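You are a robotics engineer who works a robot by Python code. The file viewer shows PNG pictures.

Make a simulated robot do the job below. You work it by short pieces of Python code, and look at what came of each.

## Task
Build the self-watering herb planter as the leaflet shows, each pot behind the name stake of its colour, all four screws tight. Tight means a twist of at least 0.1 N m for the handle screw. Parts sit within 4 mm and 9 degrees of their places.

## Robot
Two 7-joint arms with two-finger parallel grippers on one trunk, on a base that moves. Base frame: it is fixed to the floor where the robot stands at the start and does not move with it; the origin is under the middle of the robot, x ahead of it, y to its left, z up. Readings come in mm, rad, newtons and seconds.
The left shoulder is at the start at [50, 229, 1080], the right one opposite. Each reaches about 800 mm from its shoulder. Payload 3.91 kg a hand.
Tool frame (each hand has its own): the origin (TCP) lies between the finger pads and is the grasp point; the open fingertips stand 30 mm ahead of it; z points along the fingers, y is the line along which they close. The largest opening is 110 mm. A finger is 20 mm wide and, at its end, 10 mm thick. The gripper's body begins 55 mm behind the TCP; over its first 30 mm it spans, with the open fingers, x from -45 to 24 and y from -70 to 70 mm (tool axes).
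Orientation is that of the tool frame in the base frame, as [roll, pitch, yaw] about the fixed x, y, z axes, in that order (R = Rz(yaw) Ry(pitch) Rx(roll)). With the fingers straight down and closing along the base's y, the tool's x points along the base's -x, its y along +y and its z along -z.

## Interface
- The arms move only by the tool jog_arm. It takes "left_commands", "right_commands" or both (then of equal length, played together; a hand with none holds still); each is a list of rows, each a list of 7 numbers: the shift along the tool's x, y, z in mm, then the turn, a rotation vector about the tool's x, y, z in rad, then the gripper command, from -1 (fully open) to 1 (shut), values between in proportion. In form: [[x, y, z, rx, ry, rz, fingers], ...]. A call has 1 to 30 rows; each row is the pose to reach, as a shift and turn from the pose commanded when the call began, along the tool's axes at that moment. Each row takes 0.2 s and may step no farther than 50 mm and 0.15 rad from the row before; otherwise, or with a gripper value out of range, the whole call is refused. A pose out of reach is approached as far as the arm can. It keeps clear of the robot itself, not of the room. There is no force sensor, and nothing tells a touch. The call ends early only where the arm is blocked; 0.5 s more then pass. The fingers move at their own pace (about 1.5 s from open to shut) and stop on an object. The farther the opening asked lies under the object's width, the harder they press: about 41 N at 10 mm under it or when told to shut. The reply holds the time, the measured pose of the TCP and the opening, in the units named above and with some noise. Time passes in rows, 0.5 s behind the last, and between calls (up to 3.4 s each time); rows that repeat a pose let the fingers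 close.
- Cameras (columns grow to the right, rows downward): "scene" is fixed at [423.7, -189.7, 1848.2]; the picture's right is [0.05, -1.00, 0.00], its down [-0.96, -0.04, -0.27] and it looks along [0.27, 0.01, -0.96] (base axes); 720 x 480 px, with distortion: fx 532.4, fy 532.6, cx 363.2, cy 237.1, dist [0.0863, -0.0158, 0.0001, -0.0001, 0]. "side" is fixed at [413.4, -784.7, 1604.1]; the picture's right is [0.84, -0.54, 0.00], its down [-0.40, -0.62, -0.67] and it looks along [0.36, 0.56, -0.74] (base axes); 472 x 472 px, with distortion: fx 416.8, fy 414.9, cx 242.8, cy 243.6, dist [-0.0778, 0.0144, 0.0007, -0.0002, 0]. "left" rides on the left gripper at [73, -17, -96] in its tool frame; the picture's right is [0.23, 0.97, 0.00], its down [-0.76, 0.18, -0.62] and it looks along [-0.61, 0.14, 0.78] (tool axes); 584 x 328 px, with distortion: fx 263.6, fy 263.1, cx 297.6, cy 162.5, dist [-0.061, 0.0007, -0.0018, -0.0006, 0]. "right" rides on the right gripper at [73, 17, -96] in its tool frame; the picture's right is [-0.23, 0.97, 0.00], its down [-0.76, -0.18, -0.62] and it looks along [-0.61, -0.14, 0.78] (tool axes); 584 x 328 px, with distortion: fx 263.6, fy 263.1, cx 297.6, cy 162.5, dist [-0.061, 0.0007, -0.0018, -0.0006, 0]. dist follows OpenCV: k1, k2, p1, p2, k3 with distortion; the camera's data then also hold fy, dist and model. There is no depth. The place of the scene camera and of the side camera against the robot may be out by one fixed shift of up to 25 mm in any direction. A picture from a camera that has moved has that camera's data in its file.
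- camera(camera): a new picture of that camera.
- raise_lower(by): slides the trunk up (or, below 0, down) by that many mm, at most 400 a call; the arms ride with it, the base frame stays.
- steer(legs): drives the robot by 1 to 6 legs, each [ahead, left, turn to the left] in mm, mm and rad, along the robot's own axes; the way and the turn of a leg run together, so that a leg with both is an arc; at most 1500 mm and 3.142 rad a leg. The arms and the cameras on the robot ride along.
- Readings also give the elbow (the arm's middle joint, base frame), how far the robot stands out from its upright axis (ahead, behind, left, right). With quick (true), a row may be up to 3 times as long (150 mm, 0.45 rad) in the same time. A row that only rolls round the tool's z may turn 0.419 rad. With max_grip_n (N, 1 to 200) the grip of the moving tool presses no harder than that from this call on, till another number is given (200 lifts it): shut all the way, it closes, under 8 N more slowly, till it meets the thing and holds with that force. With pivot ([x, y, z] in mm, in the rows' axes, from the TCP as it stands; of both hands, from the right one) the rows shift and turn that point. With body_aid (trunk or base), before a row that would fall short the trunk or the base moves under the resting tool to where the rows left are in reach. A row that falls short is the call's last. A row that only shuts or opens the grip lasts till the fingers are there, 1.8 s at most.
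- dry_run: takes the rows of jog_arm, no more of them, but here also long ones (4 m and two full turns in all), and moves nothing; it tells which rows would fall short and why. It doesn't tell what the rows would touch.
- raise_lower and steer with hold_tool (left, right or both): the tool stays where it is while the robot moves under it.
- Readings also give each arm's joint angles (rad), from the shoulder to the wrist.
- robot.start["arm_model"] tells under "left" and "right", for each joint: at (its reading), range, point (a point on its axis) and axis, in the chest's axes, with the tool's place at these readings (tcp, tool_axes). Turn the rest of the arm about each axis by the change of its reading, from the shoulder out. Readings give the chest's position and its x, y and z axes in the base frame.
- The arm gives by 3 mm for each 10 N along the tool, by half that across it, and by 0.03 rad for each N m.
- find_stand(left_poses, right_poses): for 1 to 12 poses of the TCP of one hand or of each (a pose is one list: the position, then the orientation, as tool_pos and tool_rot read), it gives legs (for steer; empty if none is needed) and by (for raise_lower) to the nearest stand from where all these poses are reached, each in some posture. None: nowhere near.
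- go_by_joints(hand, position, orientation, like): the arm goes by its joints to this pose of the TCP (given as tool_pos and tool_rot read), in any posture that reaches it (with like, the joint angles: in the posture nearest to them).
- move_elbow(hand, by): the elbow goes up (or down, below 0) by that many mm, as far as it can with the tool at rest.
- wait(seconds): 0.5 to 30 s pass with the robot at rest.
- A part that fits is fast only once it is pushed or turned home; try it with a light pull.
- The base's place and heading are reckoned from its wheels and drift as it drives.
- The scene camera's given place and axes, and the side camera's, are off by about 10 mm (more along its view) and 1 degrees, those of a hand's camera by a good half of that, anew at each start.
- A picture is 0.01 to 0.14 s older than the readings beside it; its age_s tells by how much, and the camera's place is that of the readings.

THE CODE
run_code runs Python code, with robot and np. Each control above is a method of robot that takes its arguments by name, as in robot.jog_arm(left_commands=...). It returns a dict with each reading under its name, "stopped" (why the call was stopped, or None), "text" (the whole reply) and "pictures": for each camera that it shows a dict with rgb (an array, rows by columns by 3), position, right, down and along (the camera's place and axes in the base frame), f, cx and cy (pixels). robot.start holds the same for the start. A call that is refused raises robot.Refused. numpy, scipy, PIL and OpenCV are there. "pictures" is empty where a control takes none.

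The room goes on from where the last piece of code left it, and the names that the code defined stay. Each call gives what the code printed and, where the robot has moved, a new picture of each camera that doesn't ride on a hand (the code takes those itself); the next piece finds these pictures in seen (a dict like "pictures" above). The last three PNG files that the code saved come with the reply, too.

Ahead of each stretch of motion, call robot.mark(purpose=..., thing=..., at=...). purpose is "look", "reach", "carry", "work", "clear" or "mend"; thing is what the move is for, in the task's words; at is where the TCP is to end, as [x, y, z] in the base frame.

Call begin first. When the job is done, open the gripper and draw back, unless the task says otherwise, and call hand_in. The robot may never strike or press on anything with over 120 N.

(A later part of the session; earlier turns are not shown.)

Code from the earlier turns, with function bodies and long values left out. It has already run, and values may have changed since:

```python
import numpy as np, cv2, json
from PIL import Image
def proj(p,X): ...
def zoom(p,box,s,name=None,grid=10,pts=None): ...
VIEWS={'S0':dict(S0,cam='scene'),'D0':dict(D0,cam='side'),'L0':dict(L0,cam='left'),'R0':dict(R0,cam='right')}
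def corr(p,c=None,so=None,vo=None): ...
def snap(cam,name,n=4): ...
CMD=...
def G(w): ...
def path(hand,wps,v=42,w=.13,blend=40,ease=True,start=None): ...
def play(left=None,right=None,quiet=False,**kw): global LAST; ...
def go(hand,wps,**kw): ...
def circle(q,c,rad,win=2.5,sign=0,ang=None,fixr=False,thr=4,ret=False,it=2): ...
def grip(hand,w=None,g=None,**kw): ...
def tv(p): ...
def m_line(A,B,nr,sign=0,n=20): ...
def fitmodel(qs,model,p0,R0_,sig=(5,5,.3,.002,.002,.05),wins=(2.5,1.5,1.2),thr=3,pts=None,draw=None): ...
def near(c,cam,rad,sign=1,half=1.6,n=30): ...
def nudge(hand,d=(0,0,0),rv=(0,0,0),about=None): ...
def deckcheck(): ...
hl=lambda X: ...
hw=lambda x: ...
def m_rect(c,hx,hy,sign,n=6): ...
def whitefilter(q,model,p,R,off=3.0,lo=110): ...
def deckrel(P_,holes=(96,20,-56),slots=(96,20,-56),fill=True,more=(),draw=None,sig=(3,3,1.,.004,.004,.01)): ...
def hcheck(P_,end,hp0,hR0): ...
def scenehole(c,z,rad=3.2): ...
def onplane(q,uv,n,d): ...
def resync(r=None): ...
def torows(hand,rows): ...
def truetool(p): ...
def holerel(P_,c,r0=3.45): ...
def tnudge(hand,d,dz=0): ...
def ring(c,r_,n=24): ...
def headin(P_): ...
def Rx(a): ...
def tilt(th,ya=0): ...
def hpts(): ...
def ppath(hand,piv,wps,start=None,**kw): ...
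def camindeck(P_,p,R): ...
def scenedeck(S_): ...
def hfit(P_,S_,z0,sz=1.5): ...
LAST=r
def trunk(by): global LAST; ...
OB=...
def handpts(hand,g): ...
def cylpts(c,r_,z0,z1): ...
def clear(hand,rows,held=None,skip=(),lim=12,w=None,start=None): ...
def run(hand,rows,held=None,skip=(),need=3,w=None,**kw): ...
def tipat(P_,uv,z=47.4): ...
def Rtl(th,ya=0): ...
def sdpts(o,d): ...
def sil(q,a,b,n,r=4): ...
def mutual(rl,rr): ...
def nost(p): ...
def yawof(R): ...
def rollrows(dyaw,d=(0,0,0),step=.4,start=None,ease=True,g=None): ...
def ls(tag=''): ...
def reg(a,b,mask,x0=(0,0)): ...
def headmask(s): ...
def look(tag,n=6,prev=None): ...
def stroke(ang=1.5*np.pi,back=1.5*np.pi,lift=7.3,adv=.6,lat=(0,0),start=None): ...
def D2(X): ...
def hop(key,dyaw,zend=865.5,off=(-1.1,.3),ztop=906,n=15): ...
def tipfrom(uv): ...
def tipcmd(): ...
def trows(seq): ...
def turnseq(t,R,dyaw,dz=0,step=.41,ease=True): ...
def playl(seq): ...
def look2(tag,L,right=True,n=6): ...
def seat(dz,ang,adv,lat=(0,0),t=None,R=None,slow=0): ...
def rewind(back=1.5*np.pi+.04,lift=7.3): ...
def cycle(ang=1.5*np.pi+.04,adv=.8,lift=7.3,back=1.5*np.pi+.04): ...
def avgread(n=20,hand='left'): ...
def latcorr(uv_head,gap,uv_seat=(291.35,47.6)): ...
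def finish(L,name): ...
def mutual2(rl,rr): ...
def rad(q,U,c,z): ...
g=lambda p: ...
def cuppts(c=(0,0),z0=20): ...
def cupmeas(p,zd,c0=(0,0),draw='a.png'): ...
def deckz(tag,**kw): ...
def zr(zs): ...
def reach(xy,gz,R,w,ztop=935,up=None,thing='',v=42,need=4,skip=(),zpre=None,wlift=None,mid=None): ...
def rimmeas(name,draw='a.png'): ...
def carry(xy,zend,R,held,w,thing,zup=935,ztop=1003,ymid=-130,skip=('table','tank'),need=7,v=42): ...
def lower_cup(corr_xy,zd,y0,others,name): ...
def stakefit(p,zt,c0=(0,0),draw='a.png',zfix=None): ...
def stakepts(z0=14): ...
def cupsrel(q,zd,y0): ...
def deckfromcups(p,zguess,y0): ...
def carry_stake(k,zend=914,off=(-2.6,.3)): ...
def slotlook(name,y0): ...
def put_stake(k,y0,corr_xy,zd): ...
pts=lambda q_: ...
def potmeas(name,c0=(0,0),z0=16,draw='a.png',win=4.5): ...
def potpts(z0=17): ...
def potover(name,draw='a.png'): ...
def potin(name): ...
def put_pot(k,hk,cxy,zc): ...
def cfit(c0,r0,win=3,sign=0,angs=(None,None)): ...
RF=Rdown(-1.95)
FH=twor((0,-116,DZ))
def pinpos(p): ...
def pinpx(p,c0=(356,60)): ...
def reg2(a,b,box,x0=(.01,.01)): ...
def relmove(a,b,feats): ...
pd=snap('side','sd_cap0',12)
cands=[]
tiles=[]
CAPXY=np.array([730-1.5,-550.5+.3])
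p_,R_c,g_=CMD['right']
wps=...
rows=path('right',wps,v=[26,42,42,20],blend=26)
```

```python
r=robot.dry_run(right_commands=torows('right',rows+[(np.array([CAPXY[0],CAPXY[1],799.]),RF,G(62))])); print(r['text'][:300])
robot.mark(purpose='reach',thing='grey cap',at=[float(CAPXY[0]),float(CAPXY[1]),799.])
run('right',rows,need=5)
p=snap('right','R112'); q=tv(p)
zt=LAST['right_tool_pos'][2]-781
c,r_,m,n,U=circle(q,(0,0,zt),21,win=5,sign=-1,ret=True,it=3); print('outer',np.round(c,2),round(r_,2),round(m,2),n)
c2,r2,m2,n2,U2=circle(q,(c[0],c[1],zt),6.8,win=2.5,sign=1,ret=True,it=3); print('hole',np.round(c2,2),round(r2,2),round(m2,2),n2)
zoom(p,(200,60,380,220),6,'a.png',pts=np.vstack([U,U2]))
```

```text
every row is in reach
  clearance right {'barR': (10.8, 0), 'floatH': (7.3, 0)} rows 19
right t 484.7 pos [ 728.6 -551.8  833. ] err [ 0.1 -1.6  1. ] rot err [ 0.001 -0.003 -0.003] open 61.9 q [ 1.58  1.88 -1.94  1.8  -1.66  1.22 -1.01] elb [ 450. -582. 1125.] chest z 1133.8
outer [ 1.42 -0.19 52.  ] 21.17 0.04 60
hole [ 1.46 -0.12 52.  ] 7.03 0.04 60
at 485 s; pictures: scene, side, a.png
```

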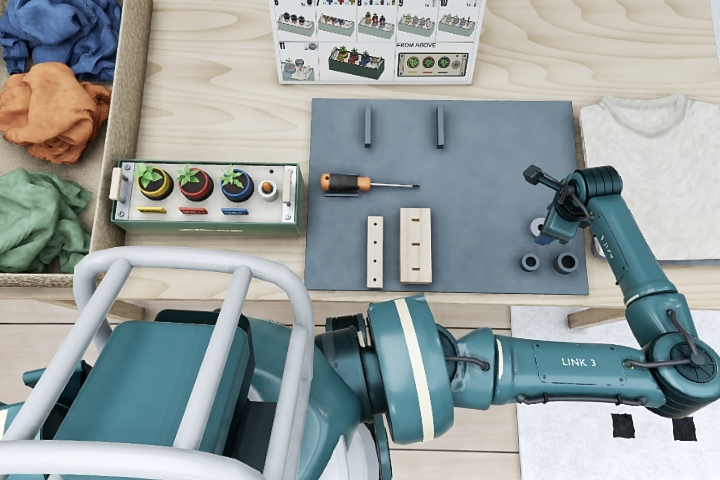

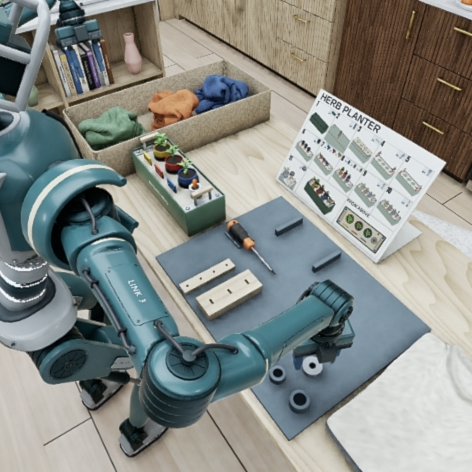

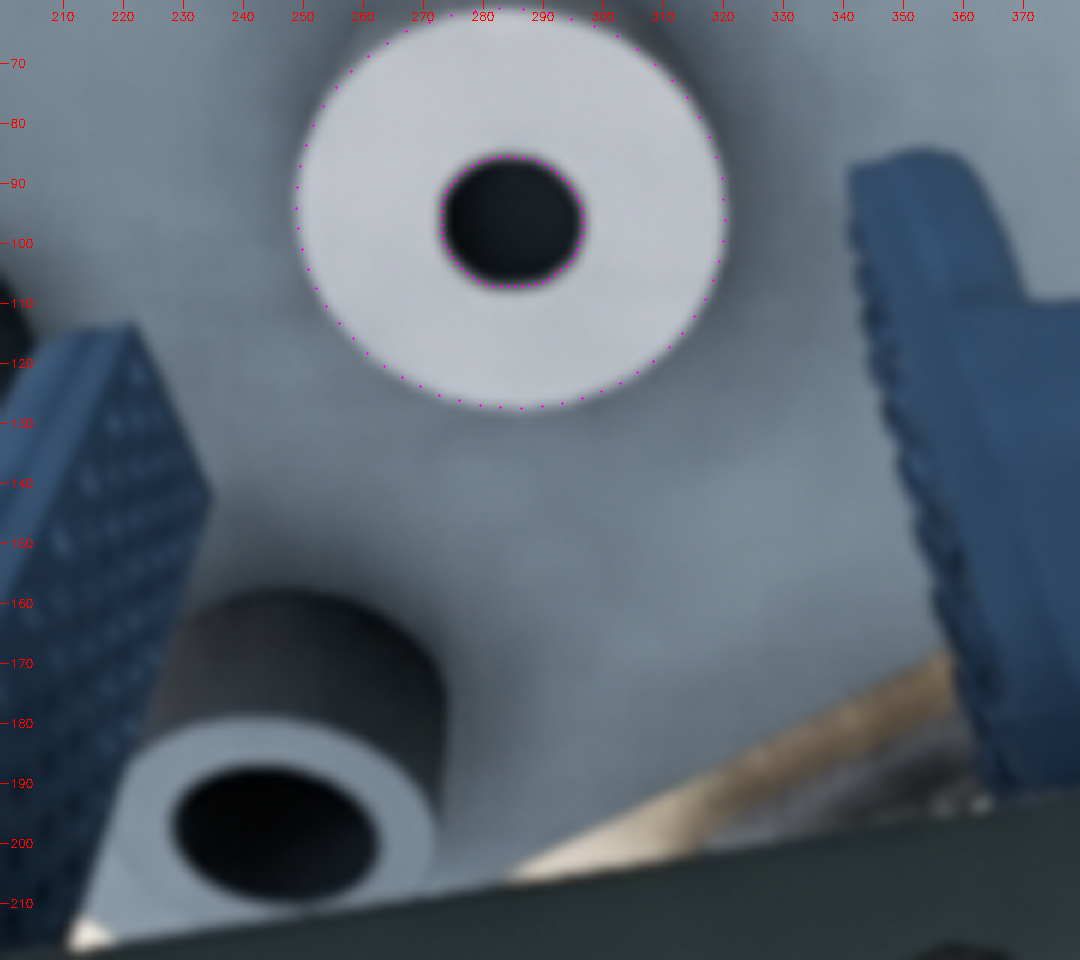

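```python
pts=np.vstack([proj(q,ring((c[0],c[1],zt+16),21.1,48)),U])
zoom(g(p),(235,35,335,135),9,'a.png',pts=pts)
Image.fromarray(cv2.resize(g(p)['rgb'] if isinstance(g(p),dict) else g(p),None,fx=2,fy=2,interpolation=cv2.INTER_CUBIC)).save('b.png')
```

```text
at 485 s; pictures: a.png, b.png
```

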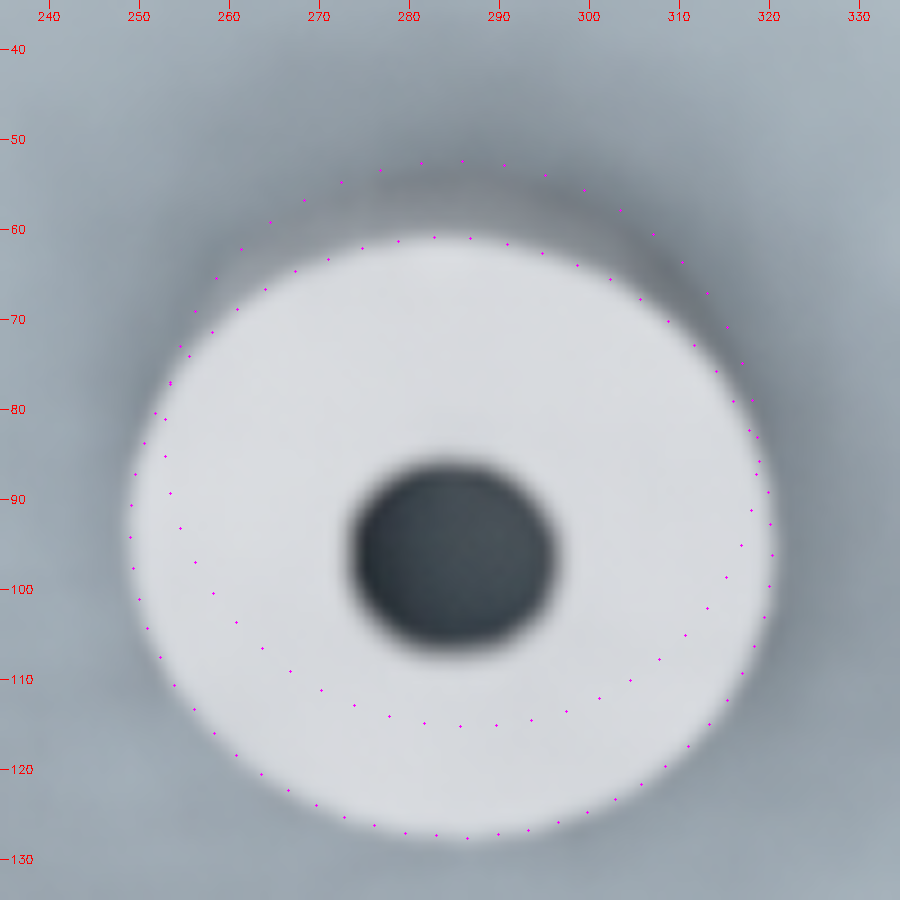

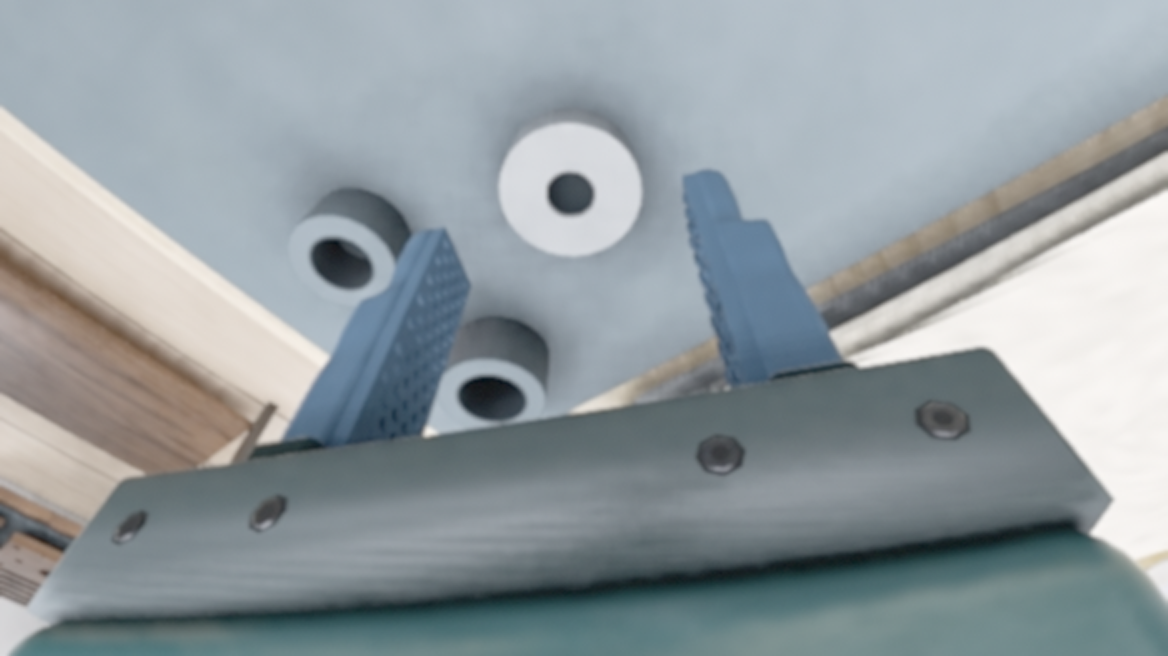

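```python
for z in [775,777,779,781,783]:
    out=[]
    for k in ['R106','R107','R112']:
        qq=corr(VIEWS[k]); cc,rr,mm,nn=circle(qq,(730,-550.5,z),21,win=6,sign=-1,it=4)
        out.append((k,np.round(cc[:2],2).tolist(),round(rr,2)))
    print(z,out)
for k in ['sc_cap0','sd_cap0']:
    qq=corr(VIEWS[k])
    for z in [777,781]:
        cc,rr,mm,nn=circle(qq,(730,-550.5,z),21,win=6,sign=-1,it=4); print(k,z,np.round(cc,2),round(rr,2))
# wall bottom edge in R112
for a in np.radians([-20,0,20,40,60,70]):
    e=np.array([np.cos(a),np.sin(a),0]); P_=[np.array([c[0],c[1],zt+h])+21.17*e for h in np.arange(0,24,1.)]
    uv=proj(q,P_); im=q['fl'] if 'fl' in q else q['rgb']
    v=np.array([cv2.getRectSubPix(np.float32(im),(1,1),(float(u_),float(v_)))[0,0] for u_,v_ in uv])
    print(int(np.degrees(a)),np.round(v[:,0]-v[:,2],0).astype(int) if v.ndim>1 else np.round(v))
```

```text
775 [('R106', [728.72, -552.12], np.float64(21.67)), ('R107', [729.75, -553.79], np.float64(21.77)), ('R112', [725.97, -553.13], np.float64(22.1))]
777 [('R106', [728.49, -551.43], np.float64(21.48)), ('R107', [729.52, -553.08], np.float64(21.58)), ('R112', [726.59, -552.43], np.float64(21.81))]
779 [('R106', [728.26, -550.74], np.float64(21.28)), ('R107', [729.28, -552.36], np.float64(21.38)), ('R112', [727.2, -551.74], np.float64(21.52))]
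781 [('R106', [728.02, -550.05], np.float64(21.09)), ('R107', [729.05, -551.65], np.float64(21.18)), ('R112', [727.82, -551.05], np.float64(21.23))]
783 [('R106', [727.79, -549.36], np.float64(20.9)), ('R107', [728.82, -550.93], np.float64(20.99)), ('R112', [728.43, -550.35], np.float64(20.94))]
sc_cap0 777 [ 731.15 -551.78  777.  ] 21.2
sc_cap0 781 [ 729.97 -550.42  781.  ] 21.12
sd_cap0 777 [ 731.7  -549.25  777.  ] 21.38
sd_cap0 781 [ 730.1  -550.47  781.  ] 21.28
-20 [-14 -15 -16 -16 -16 -16 -16 -16 -17 -17 -17 -18 -18 -18 -19 -19 -20 -21
 -22 -22 -22 -23 -23 -23]
0 [-14 -14 -15 -15 -16 -16 -16 -15 -15 -15 -15 -15 -16 -17 -18 -19 -20 -21
 -22 -22 -22 -22 -23 -23]
20 [-13 -13 -13 -13 -13 -14 -14 -14 -14 -14 -14 -14 -15 -16 -17 -18 -19 -20
 -21 -21 -21 -22 -22 -22]
40 [-13 -13 -13 -13 -14 -14 -14 -14 -13 -13 -14 -14 -15 -16 -17 -17 -18 -19
 -20 -20 -21 -21 -21 -21]
59 [-12 -12 -12 -12 -12 -12 -12 -13 -12 -13 -14 -14 -15 -16 -16 -17 -17 -18
 -19 -19 -20 -20 -21 -21]
70 [-12 -12 -12 -13 -13 -13 -14 -14 -15 -15 -16 -16 -16 -16 -17 -18 -18 -18
 -18 -19 -19 -20 -20 -21]
at 485 s; pictures: none, as the robot has not moved
```

```python
tp,tR=tnudge('right',(1.4,-0.2),-33.5)
rows=path('right',[(tp,tR,G(54))],v=16)
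robot.mark(purpose='reach',thing='grey cap',at=list(map(float,tp)))
run('right',rows,need=2,skip=('cap',))
grip('right',g=1.0,max_grip_n=200)
p=snap('right','R113'); q=tv(p)
zt=LAST['right_tool_pos'][2]-781; print(zt)
c2,r2,m2,n2,U2=circle(q,(0,0,zt),7,win=3,sign=1,ret=True,it=3); print('hole',np.round(c2,2),round(r2,2),round(m2,2),n2)
zoom(p,(200,50,380,210),6,'a.png',pts=U2)
```

```text
clearance right {'table': (3.5, 3)} rows 4
right t 485.8 pos [ 729.8 -549.1  801.4] err [ 1.  -0.3  2.9] rot err [ 0.001 -0.003 -0.003] open 53.8 q [ 1.55  1.83 -2.02  1.76 -1.66  1.11 -0.99] elb [ 461. -580. 1126.] chest z 1132.2
right t 486.8 pos [ 729.8 -549.2  801.2] err [ 1.  -0.4  2.7] rot err [ 0.001 -0.003 -0.003] open 40.5 q [ 1.55  1.83 -2.02  1.76 -1.66  1.11 -0.99] elb [ 461. -580. 1126.] chest z 1132.2
20.200000000000045
hole [-1.18 -0.47 20.2 ] 7.16 0.03 60
at 487 s; pictures: scene, side, a.png
```

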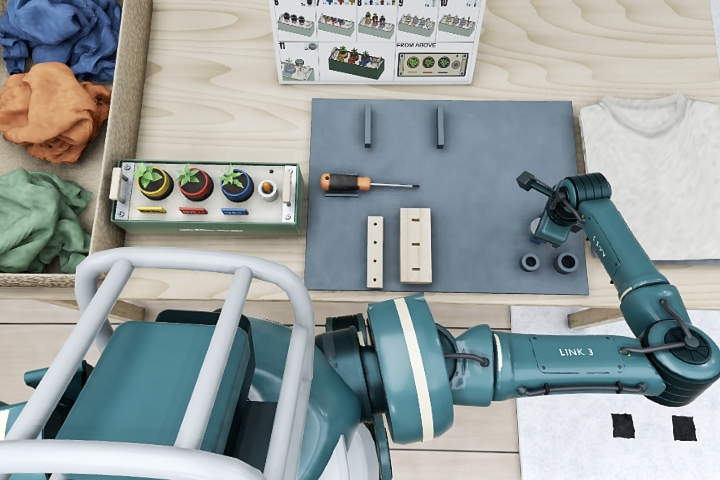

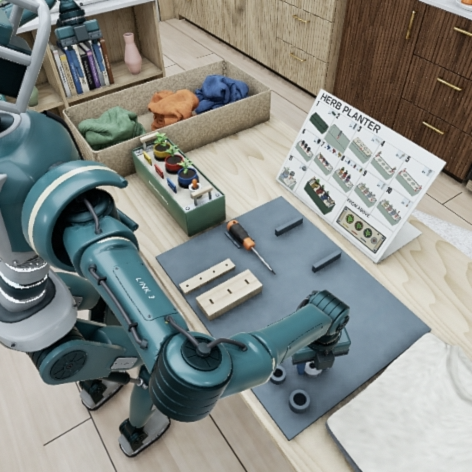

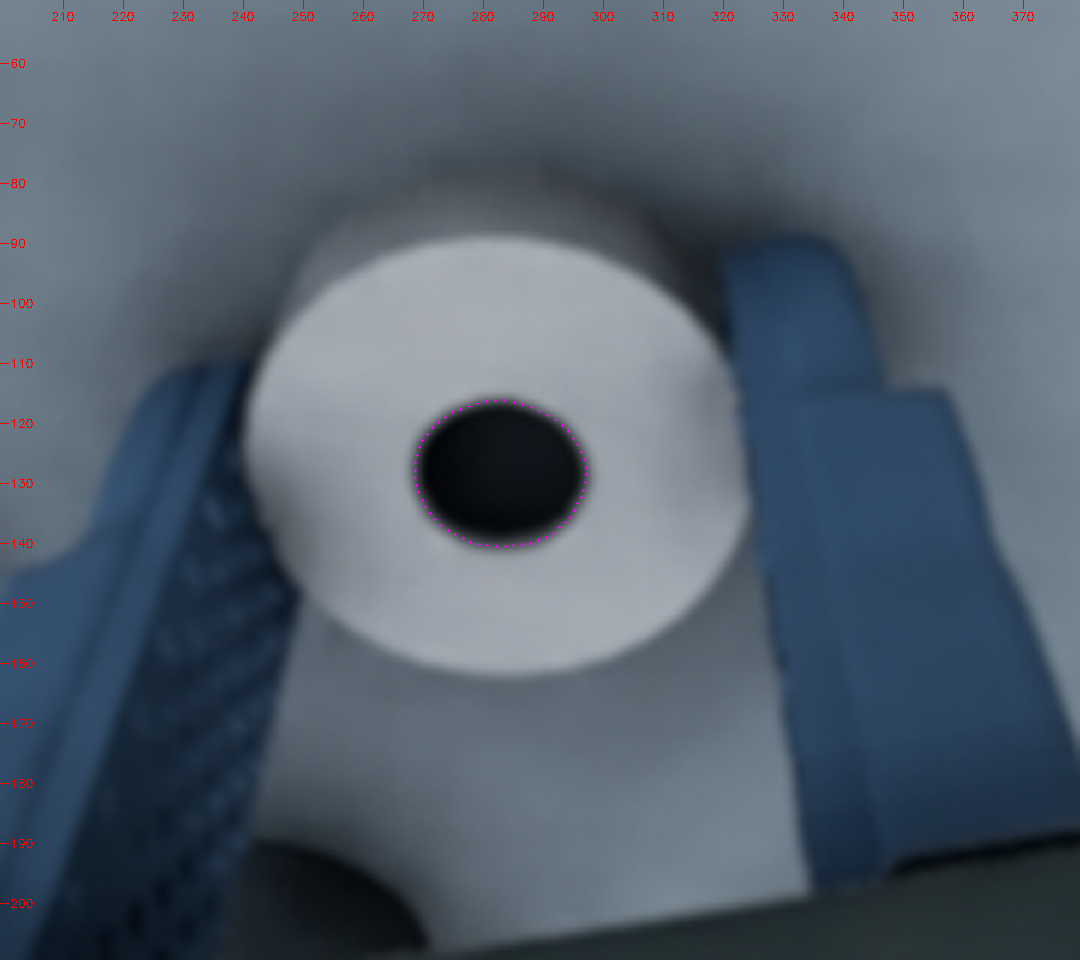

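```python
ang=np.radians(np.r_[np.linspace(-55,70,26),np.linspace(115,240,26)])
for z in [17,18,19,20.2]:
    c1,r1,m1,n1=circle(q,(0,0,z),21,win=3,sign=-1,ang=ang,it=3); c2,r2,m2,n2=circle(q,(0,0,z),7,win=3,sign=1,it=3)
    print(z,np.round(c1,2),round(r1,2),round(m1,3),n1,'| hole',np.round(c2,2),round(r2,2))
q112=tv(VIEWS['R112'])
for z in [49,50,51,52]:
    c1,r1,m1,n1=circle(q112,(1,0,z),21,win=3,sign=-1,ang=ang,it=3); print(z,np.round(c1,2),round(r1,2))
# tube and float as seen just after letting go of the float
qf=tv(VIEWS['r_cap0']); z0=918.4
angT=np.radians(np.r_[np.linspace(-75,85,30)])
ct,rt,mt,nt,Ut=circle(qf,(0,0,z0-874.5),17,win=2.5,sign=-1,ang=angT,it=3,ret=True); print('tube',np.round(ct,2),round(rt,2),round(mt,2),nt)
zoom(g(VIEWS['r_cap0']),(240,55,330,150),10,'a.png',pts=np.vstack([Ut,proj(qf,ring((0,0,z0-874.5),17,36)),proj(qf,ring((0,0,z0-900.5),5.5,24)),proj(qf,ring((0,0,z0-875.5),5.5,24))]))
```

```text
17 [ 0.64  0.13 17.  ] 20.75 0.045 52 | hole [ 0.69  0.19 17.  ] 6.96
18 [ 0.05 -0.07 18.  ] 20.94 0.046 52 | hole [ 0.1  -0.02 18.  ] 7.02
19 [-0.53 -0.28 19.  ] 21.13 0.046 52 | hole [-0.48 -0.22 19.  ] 7.08
20.2 [-1.24 -0.53 20.2 ] 21.35 0.047 52 | hole [-1.18 -0.47 20.2 ] 7.16
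49 [ 2.74  0.31 49.  ] 20.74
50 [ 2.3   0.15 50.  ] 20.88
51 [ 1.86e+00 -1.00e-02  5.10e+01] 21.03
52 [ 1.42 -0.17 52.  ] 21.17
tube [-1.22 -1.21 43.9 ] 16.83 0.07 23
at 487 s; pictures: a.png
```

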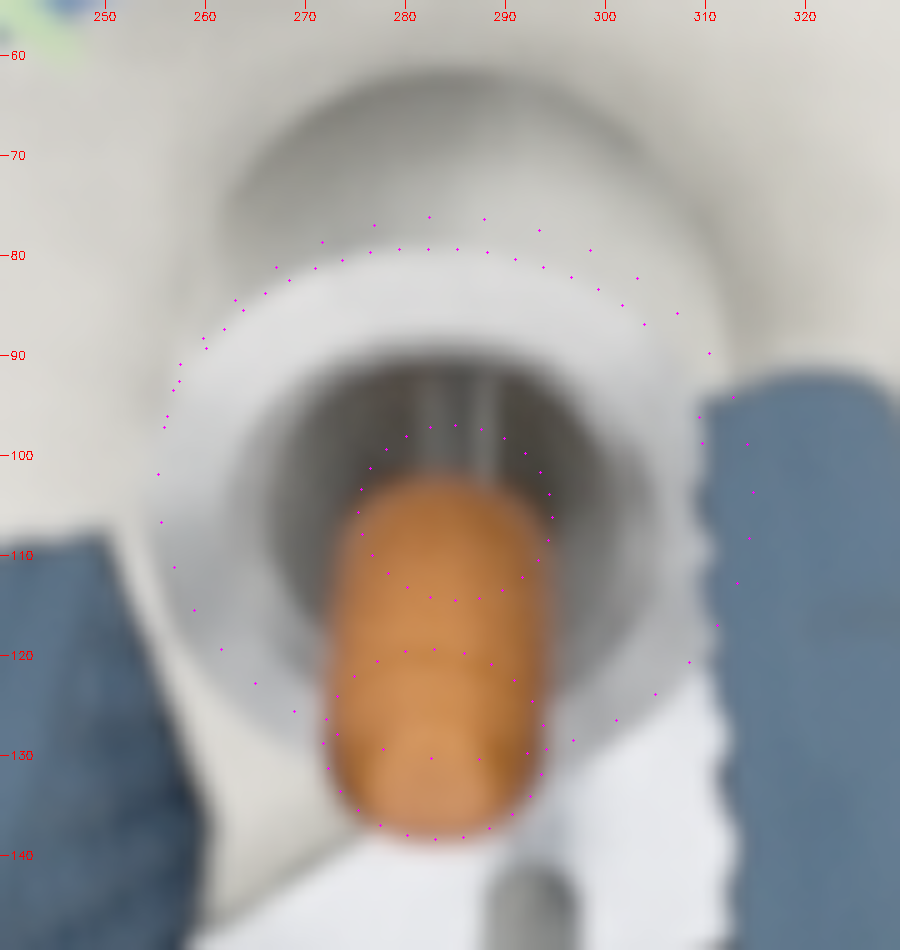

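```python
heldC=cylpts((0,0),21.2,18.3,34.5)
OB.pop('cap',None)
TX=np.array([752.8,-13.0])
p_,R_c,g_=CMD['right']
rows=path('right',[([p_[0],p_[1],868],RF),([TX[0]-5,-135,975],RF),([TX[0],TX[1],975],RF),([TX[0],TX[1],946],RF)],v=[26,42,40,18],blend=28)
print(np.round([r[0] for r in rows]))
# check the seated and released poses too
clear('right',[(np.array([754.6,-13.3,894.]),RF,G(50))],w=50,lim=30,start=(np.array([754.6,-13.3,946.]),RF,G(50)),skip=('fillH','floatH'))
robot.mark(purpose='carry',thing='grey cap',at=[float(TX[0]),float(TX[1]),896.])
run('right',rows,held=heldC,w=42,skip=('table',),need=7)
p=snap('right','R114'); q=tv(p)
print('pin',pinpos(p))
c2,r2,m2,n2,U2=circle(q,(0,0,18.3),7,win=3,sign=1,ret=True,it=3); print('hole',np.round(c2,2),round(r2,2))
z0=LAST['right_tool_pos'][2]
zoom(g(p),(230,20,350,170),7,'a.png',pts=np.vstack([proj(q,ring((0,0,z0-874.5),17,36)),proj(q,ring((0,0,z0-846.5),17,36))]))
```

```text
[[ 729. -549.  813.]
 [ 729. -549.  839.]
 [ 729. -541.  864.]
 [ 730. -513.  877.]
 [ 732. -473.  888.]
 [ 734. -432.  898.]
 [ 736. -392.  909.]
 [ 738. -351.  919.]
 [ 740. -311.  930.]
 [ 742. -270.  940.]
 [ 743. -229.  951.]
 [ 745. -189.  961.]
 [ 747. -149.  971.]
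 [ 749. -108.  975.]
 [ 751.  -68.  975.]
 [ 752.  -30.  974.]
 [ 753.  -13.  964.]
 [ 753.  -13.  951.]
 [ 753.  -13.  946.]]
  clearance right {'tank': (17.5, 0), 'barR': (6.3, 0), 'cupH3': (21.9, 0), 'rimF': (24.6, 0), 'rimB': (24.5, 0), 'rimR': (29.2, 0), 'stB': (16.9, 0), 'potB': (24.9, 0), 'plantB': (22.4, 0)} rows 1
  clearance right {'plantB': (11.7, 18)} rows 19
right t 490.9 pos [753.9 -12.3 947.9] err [1.1 0.7 1.9] rot err [ 0.001 -0.003 -0.003] open 40.5 q [ 1.69  0.44 -1.7   1.84 -1.48  1.47  0.45] elb [ 752. -311. 1165.] chest z 1133.0
pin (array([-0.86, -0.64]), np.float64(3.87))
hole [-0.21 -0.43 18.3 ] 7.73
at 491 s; pictures: scene, side, a.png
```

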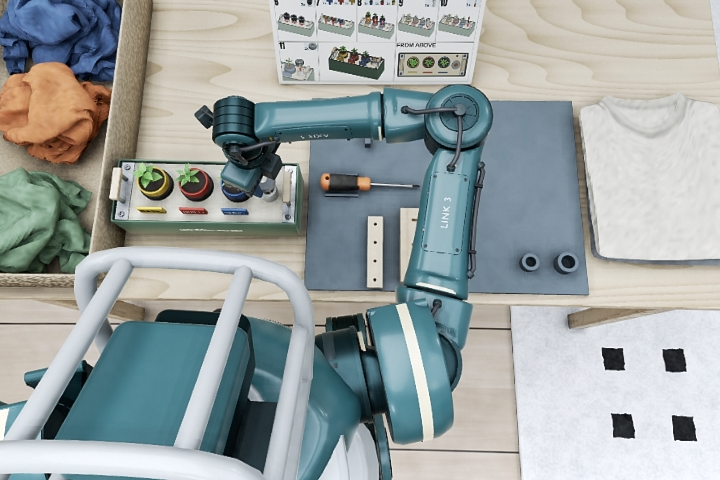

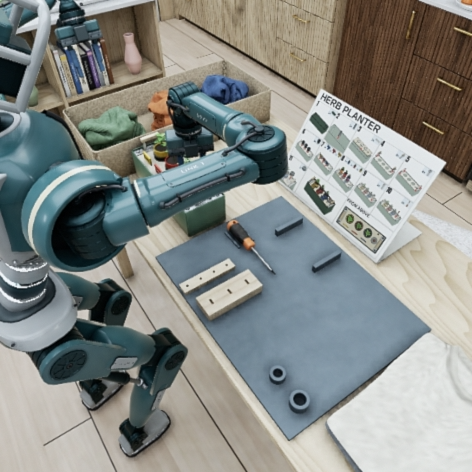

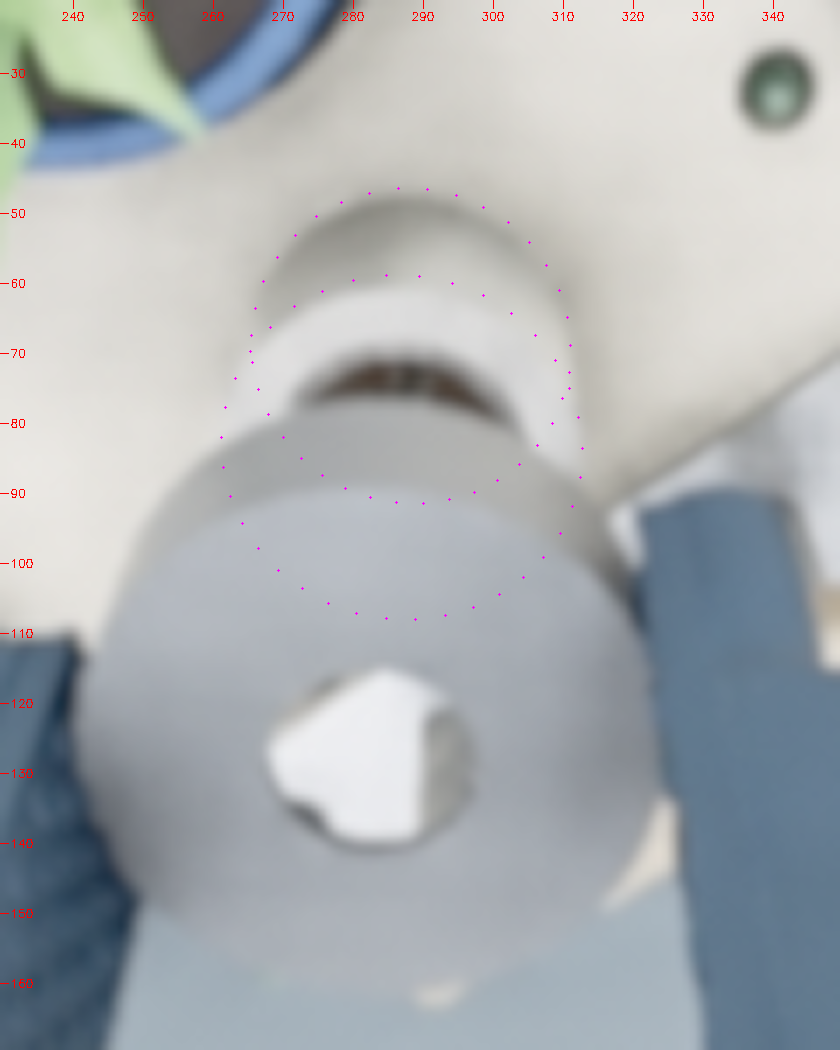

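```python
tp,tR=tnudge('right',(-0.9,-0.3),-22.5)
robot.mark(purpose='carry',thing='grey cap',at=[float(tp[0]),float(tp[1]),896.])
go('right',[(tp,tR)],v=9)
p=snap('right','R115'); q=tv(p)
print('pin',pinpos(p))
z0=LAST['right_tool_pos'][2]
zoom(g(p),(240,50,330,160),9,'a.png',pts=np.vstack([proj(q,ring((0,0,z0-846.5),17,36)),proj(q,ring((0,0,z0-900.5),3.8,16)),proj(q,ring((0,0,18.3),7,24))]))
```

```text
right t 492.2 pos [753.3 -13.9 924.2] err [ 1.1 -0.2  0.7] rot err [ 0.001 -0.003 -0.003] open 40.5 q [ 1.66  0.44 -1.72  1.84 -1.53  1.44  0.46] elb [ 757. -311. 1152.] chest z 1132.9
pin (array([ 0.61, -0.1 ]), np.float64(3.89))
at 492 s; pictures: scene, side, a.png
```

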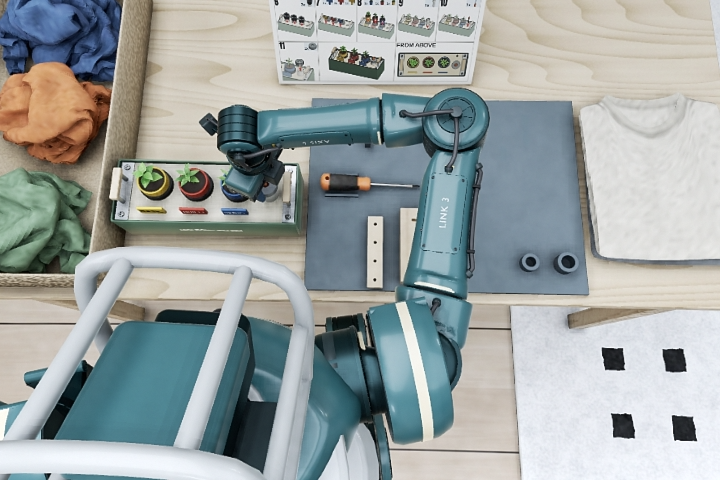

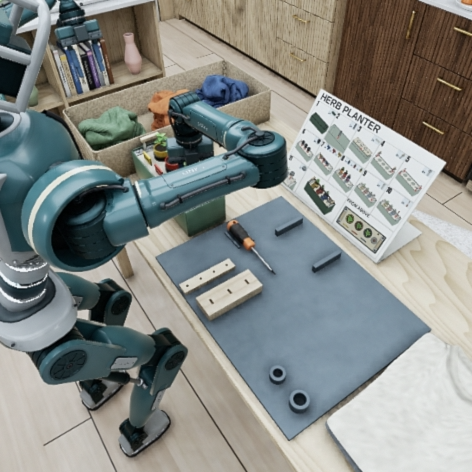

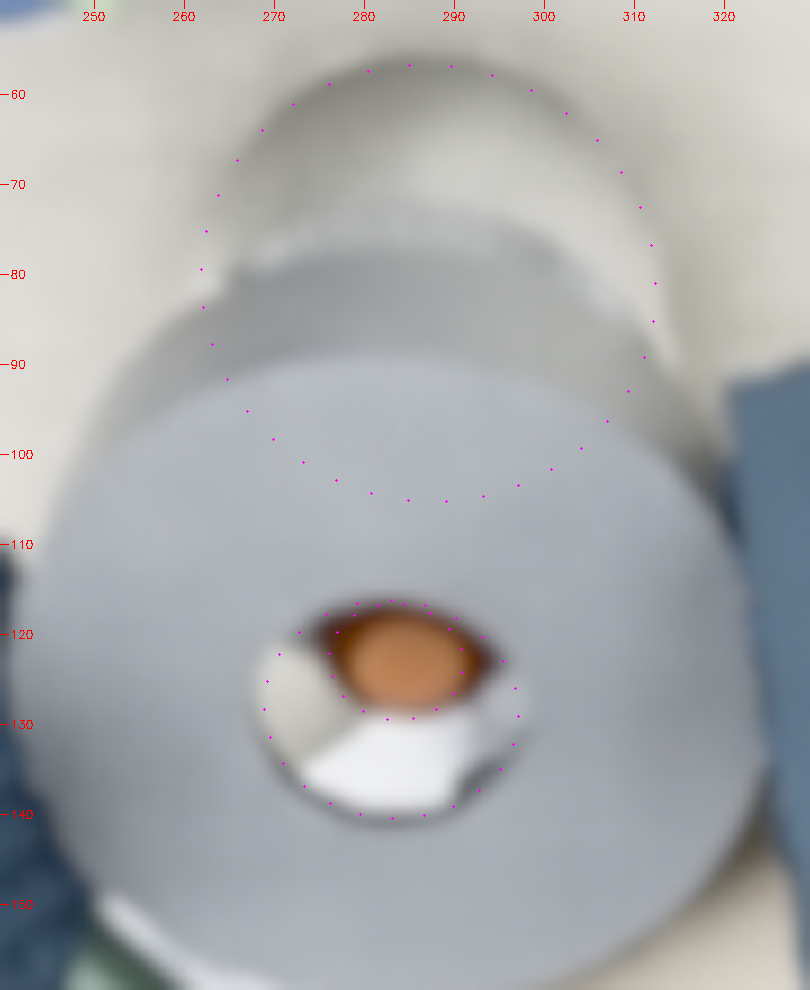

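```python
tp,tR=tnudge('right',(0.4,0.1),0); P0=np.array([tp[0],tp[1],0.]); R_=tR
robot.mark(purpose='carry',thing='grey cap',at=[float(tp[0]),float(tp[1]),896.])
play(right=zr([920,915.5,911,907.5,904,901]))
p=snap('right','R116'); q=tv(p)
print('pin',pinpos(p))
z0=LAST['right_tool_pos'][2]
zoom(g(p),(240,50,330,160),9,'a.png',pts=np.vstack([proj(q,ring((0,0,z0-846.5),17,36)),proj(q,ring((0,0,z0-900.5),3.8,16)),proj(q,ring((0,0,18.3),21,48))]))
```

```text
right t 493.7 pos [753.8 -12.3 902.3] err [1.4 1.1 1.3] rot err [ 0.001 -0.003 -0.003] open 40.5 q [ 1.62  0.43 -1.75  1.83 -1.58  1.4   0.46] elb [ 752. -308. 1142.] chest z 1132.9
pin (array([-0.19, -0.29]), np.float64(3.95))
at 494 s; pictures: scene, side, a.png
```

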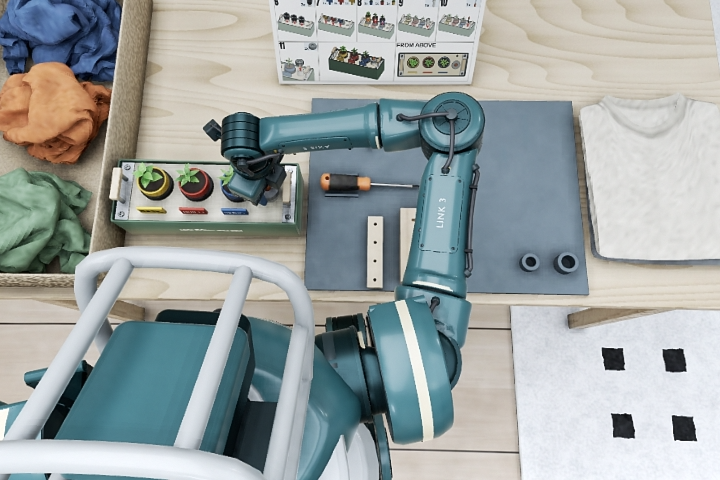

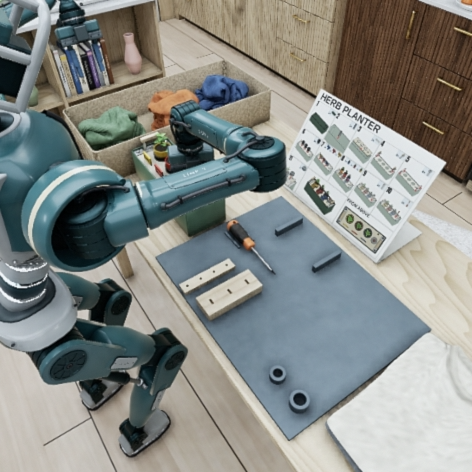

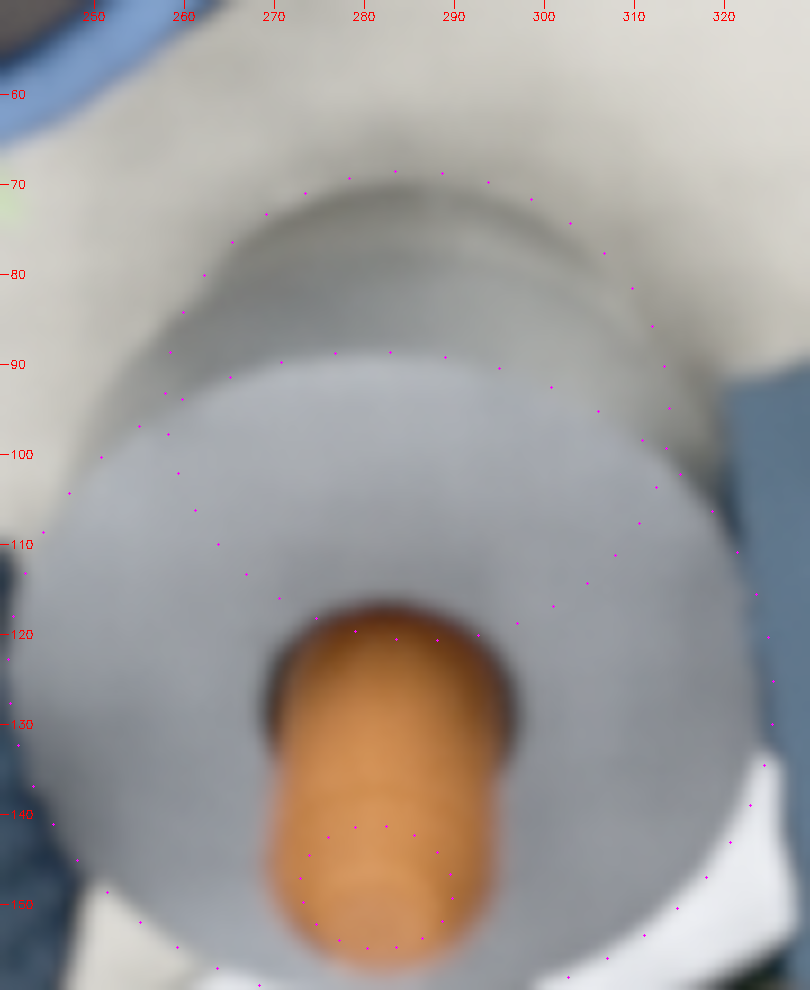

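```python
robot.mark(purpose='work',thing='grey cap',at=[float(P0[0]),float(P0[1]),896.])
play(right=zr([898,895,892,889,887]))
p=snap('right','R117'); q=tv(p)
print('pin',pinpos(p))
z0=LAST['right_tool_pos'][2]
ang=np.radians(np.r_[np.linspace(-55,70,26)])
c1,r1,m1,n1=circle(q,(0,0,18.3),21,win=2.5,sign=-1,ang=ang,it=3,fixr=True,thr=1); print(np.round(c1,2),m1,n1)
zoom(g(p),(235,60,335,175),8,'a.png',pts=np.vstack([proj(q,ring((0,0,z0-846.5),17,36)),proj(q,ring((0,0,z0-900.5),3.8,16)),proj(q,ring((0,0,18.3),21,48))]))
```

```text
right t 494.9 pos [752.6 -11.8 900.5] err [ 0.2  1.6 13.5] rot err [ 0.007 -0.007 -0.003] open 40.5 q [ 1.61  0.43 -1.75  1.83 -1.58  1.4   0.46] elb [ 756. -309. 1138.] chest z 1134.3
pin (array([-0.33, -0.29]), np.float64(3.96))
[-0.16 -0.04 18.3 ] 0.03948523279661664 24
at 495 s; pictures: scene, side, a.png
```

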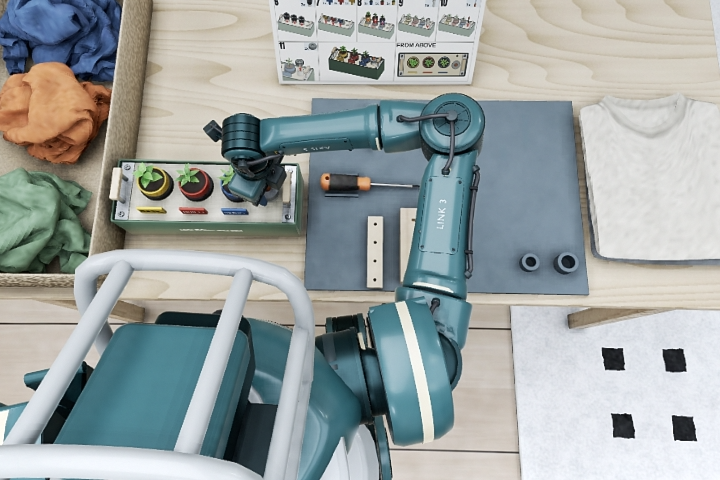

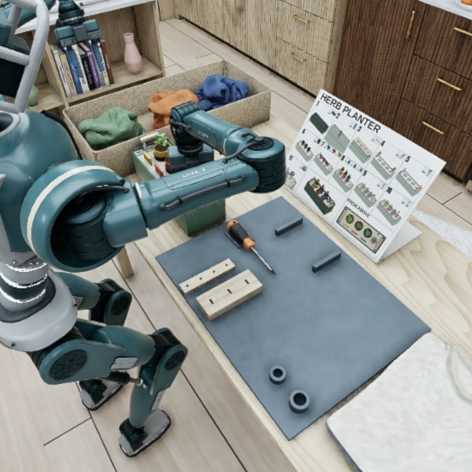

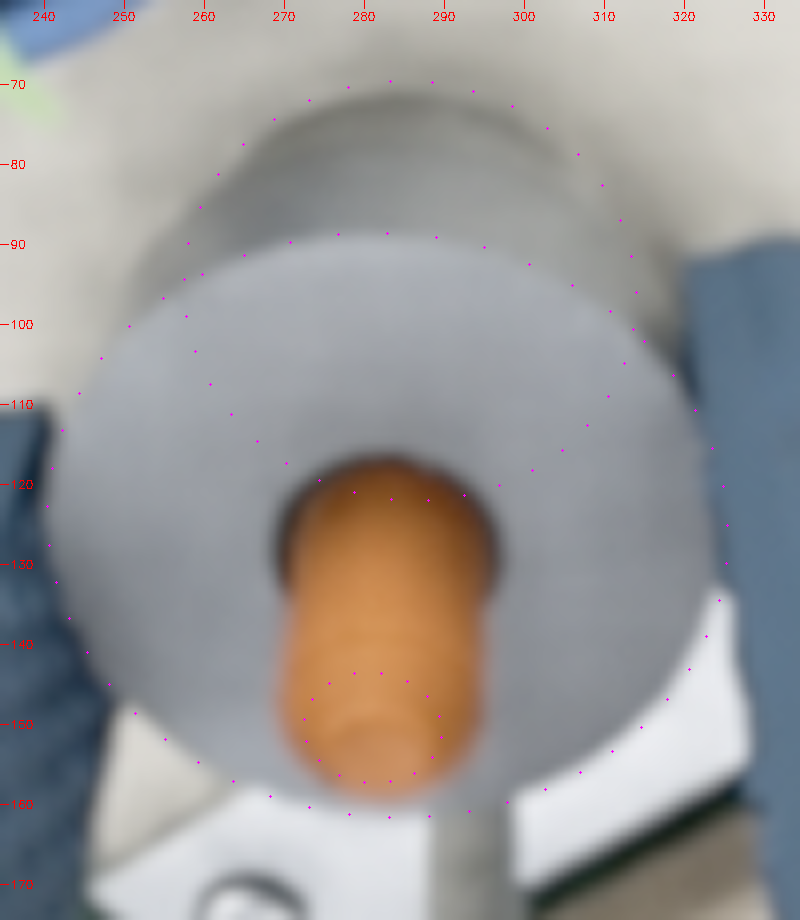

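```python
robot.mark(purpose='work',thing='grey cap',at=[float(P0[0]),float(P0[1]),906.])
play(right=zr([893,899,903,905.5]))
p=snap('right','R118'); q=tv(p)
print('pin',pinpos(p))
z0=LAST['right_tool_pos'][2]
t=[zoom(g(VIEWS[k]),(240,55,330,175),6) for k in ['R116','R117','R118']]
Image.fromarray(np.hstack(t)).save('a.png')
for k in ['R116','R117','R118']:
    im=VIEWS[k]['fl']; pr_=im[:,281:287].mean(axis=(1,2)); d=np.gradient(pr_)
    i=60+np.argmin(d[60:80]); w_=-d[i-2:i+3]; w_=np.clip(w_,0,None)
    rb=(im[:,279:285,0]-im[:,279:285,2]).mean(1); d2=np.gradient(rb); j=145+np.argmin(d2[145:170]); w2=np.clip(-d2[j-2:j+3],0,None)
    print(k,'collar base row',round((np.arange(i-2,i+3)*w_).sum()/w_.sum(),2),'float top row',round((np.arange(j-2,j+3)*w2).sum()/w2.sum(),2))
```

```text
right t 496.0 pos [754.3 -13.4 907.1] err [ 1.9 -0.   1.6] rot err [ 0.003 -0.002 -0.004] open 40.5 q [ 1.62  0.44 -1.74  1.84 -1.57  1.41  0.46] elb [ 757. -311. 1144.] chest z 1132.4
pin (array([-0.3 , -0.27]), np.float64(3.98))
R116 collar base row 69.52 float top row 157.22
R117 collar base row 70.78 float top row 159.14
R118 collar base row 70.46 float top row 159.15
at 496 s; pictures: scene, side, a.png
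```

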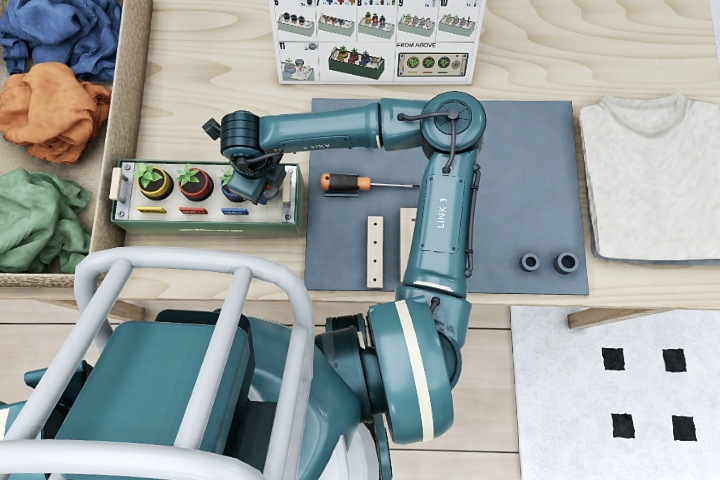

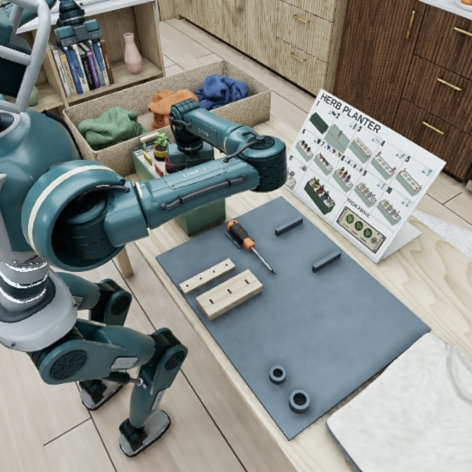

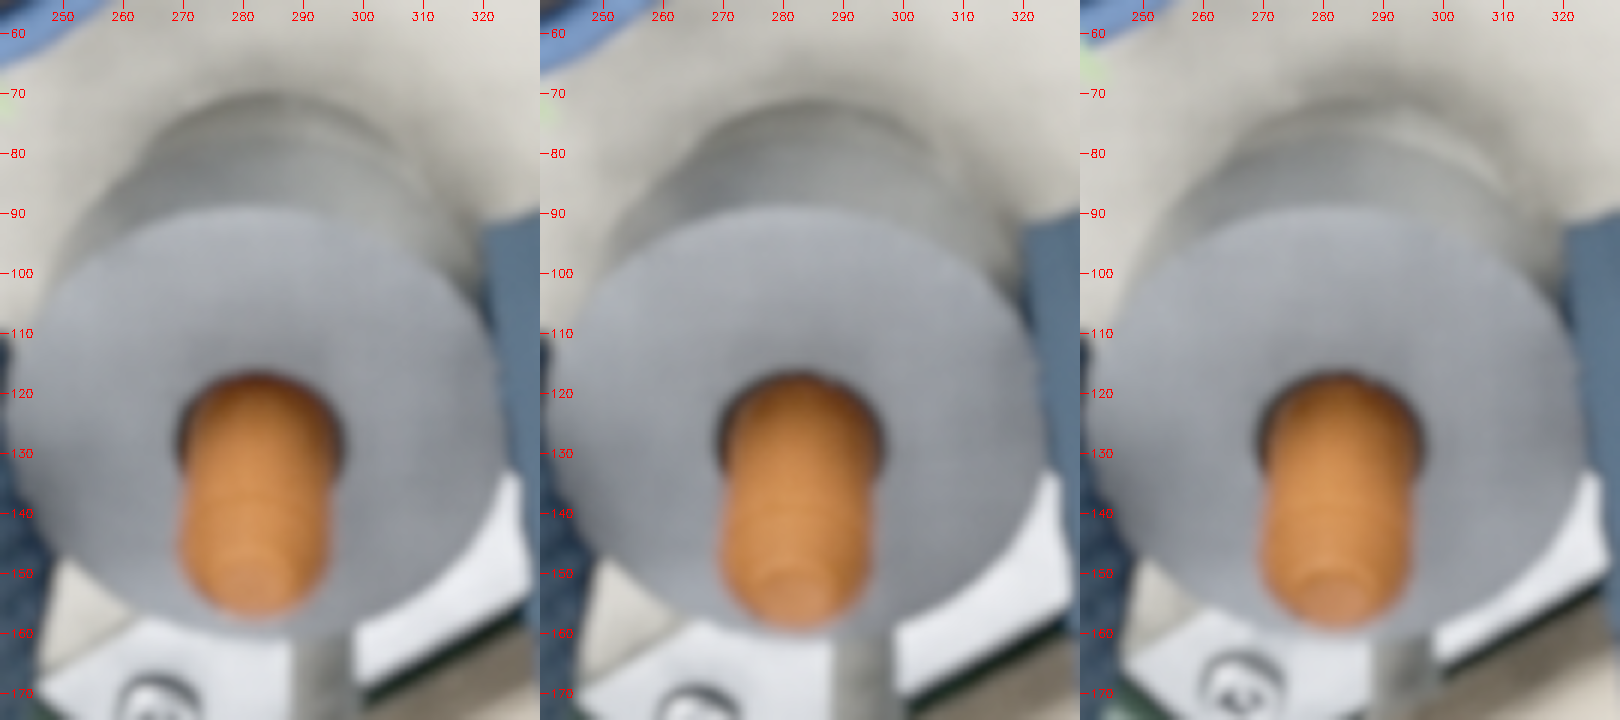

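```python
robot.mark(purpose='carry',thing='grey cap',at=[float(P0[0]),float(P0[1]),899.])
play(right=zr([902,899.5,897]))
robot.mark(purpose='clear',thing='grey cap',at=[float(P0[0]),float(P0[1]),897.])
grip('right',w=51)
p=snap('right','R119'); q=tv(p)
print('pin',pinpos(p))
z0=LAST['right_tool_pos'][2]
t=[zoom(g(VIEWS[k]),(230,55,335,175),7) for k in ['R117','R119']]
Image.fromarray(np.hstack(t)).save('a.png')
for k in ['R117','R119']:
    im=VIEWS[k]['fl']; pr_=im[:,281:287].mean(axis=(1,2)); d=np.gradient(pr_)
    i=60+np.argmin(d[60:80]); w_=-d[i-2:i+3]; w_=np.clip(w_,0,None)
    rb=(im[:,279:285,0]-im[:,279:285,2]).mean(1); d2=np.gradient(rb); j=145+np.argmin(d2[145:170]); w2=np.clip(-d2[j-2:j+3],0,None)
    print(k,'collar base row',round((np.arange(i-2,i+3)*w_).sum()/w_.sum(),2),'float top row',round((np.arange(j-2,j+3)*w2).sum()/w2.sum(),2))
```

```text
right t 496.8 pos [752.4 -13.  900.9] err [-0.   0.4  3.9] rot err [ 0.006 -0.005 -0.002] open 40.5 q [ 1.61  0.44 -1.75  1.84 -1.58  1.4   0.46] elb [ 757. -311. 1139.] chest z 1132.5
right t 497.4 pos [753.6 -13.9 897.9] err [ 1.2 -0.5  0.9] rot err [-0.004 -0.004 -0.004] open 50.8 q [ 1.61  0.43 -1.75  1.83 -1.58  1.4   0.46] elb [ 754. -310. 1141.] chest z 1132.4
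pin (array([ 1.43, -1.15]), np.float64(3.95))
R117 collar base row 70.78 float top row 159.14
R119 collar base row 70.01 float top row 160.8
at 497 s; pictures: scene, side, a.png
```

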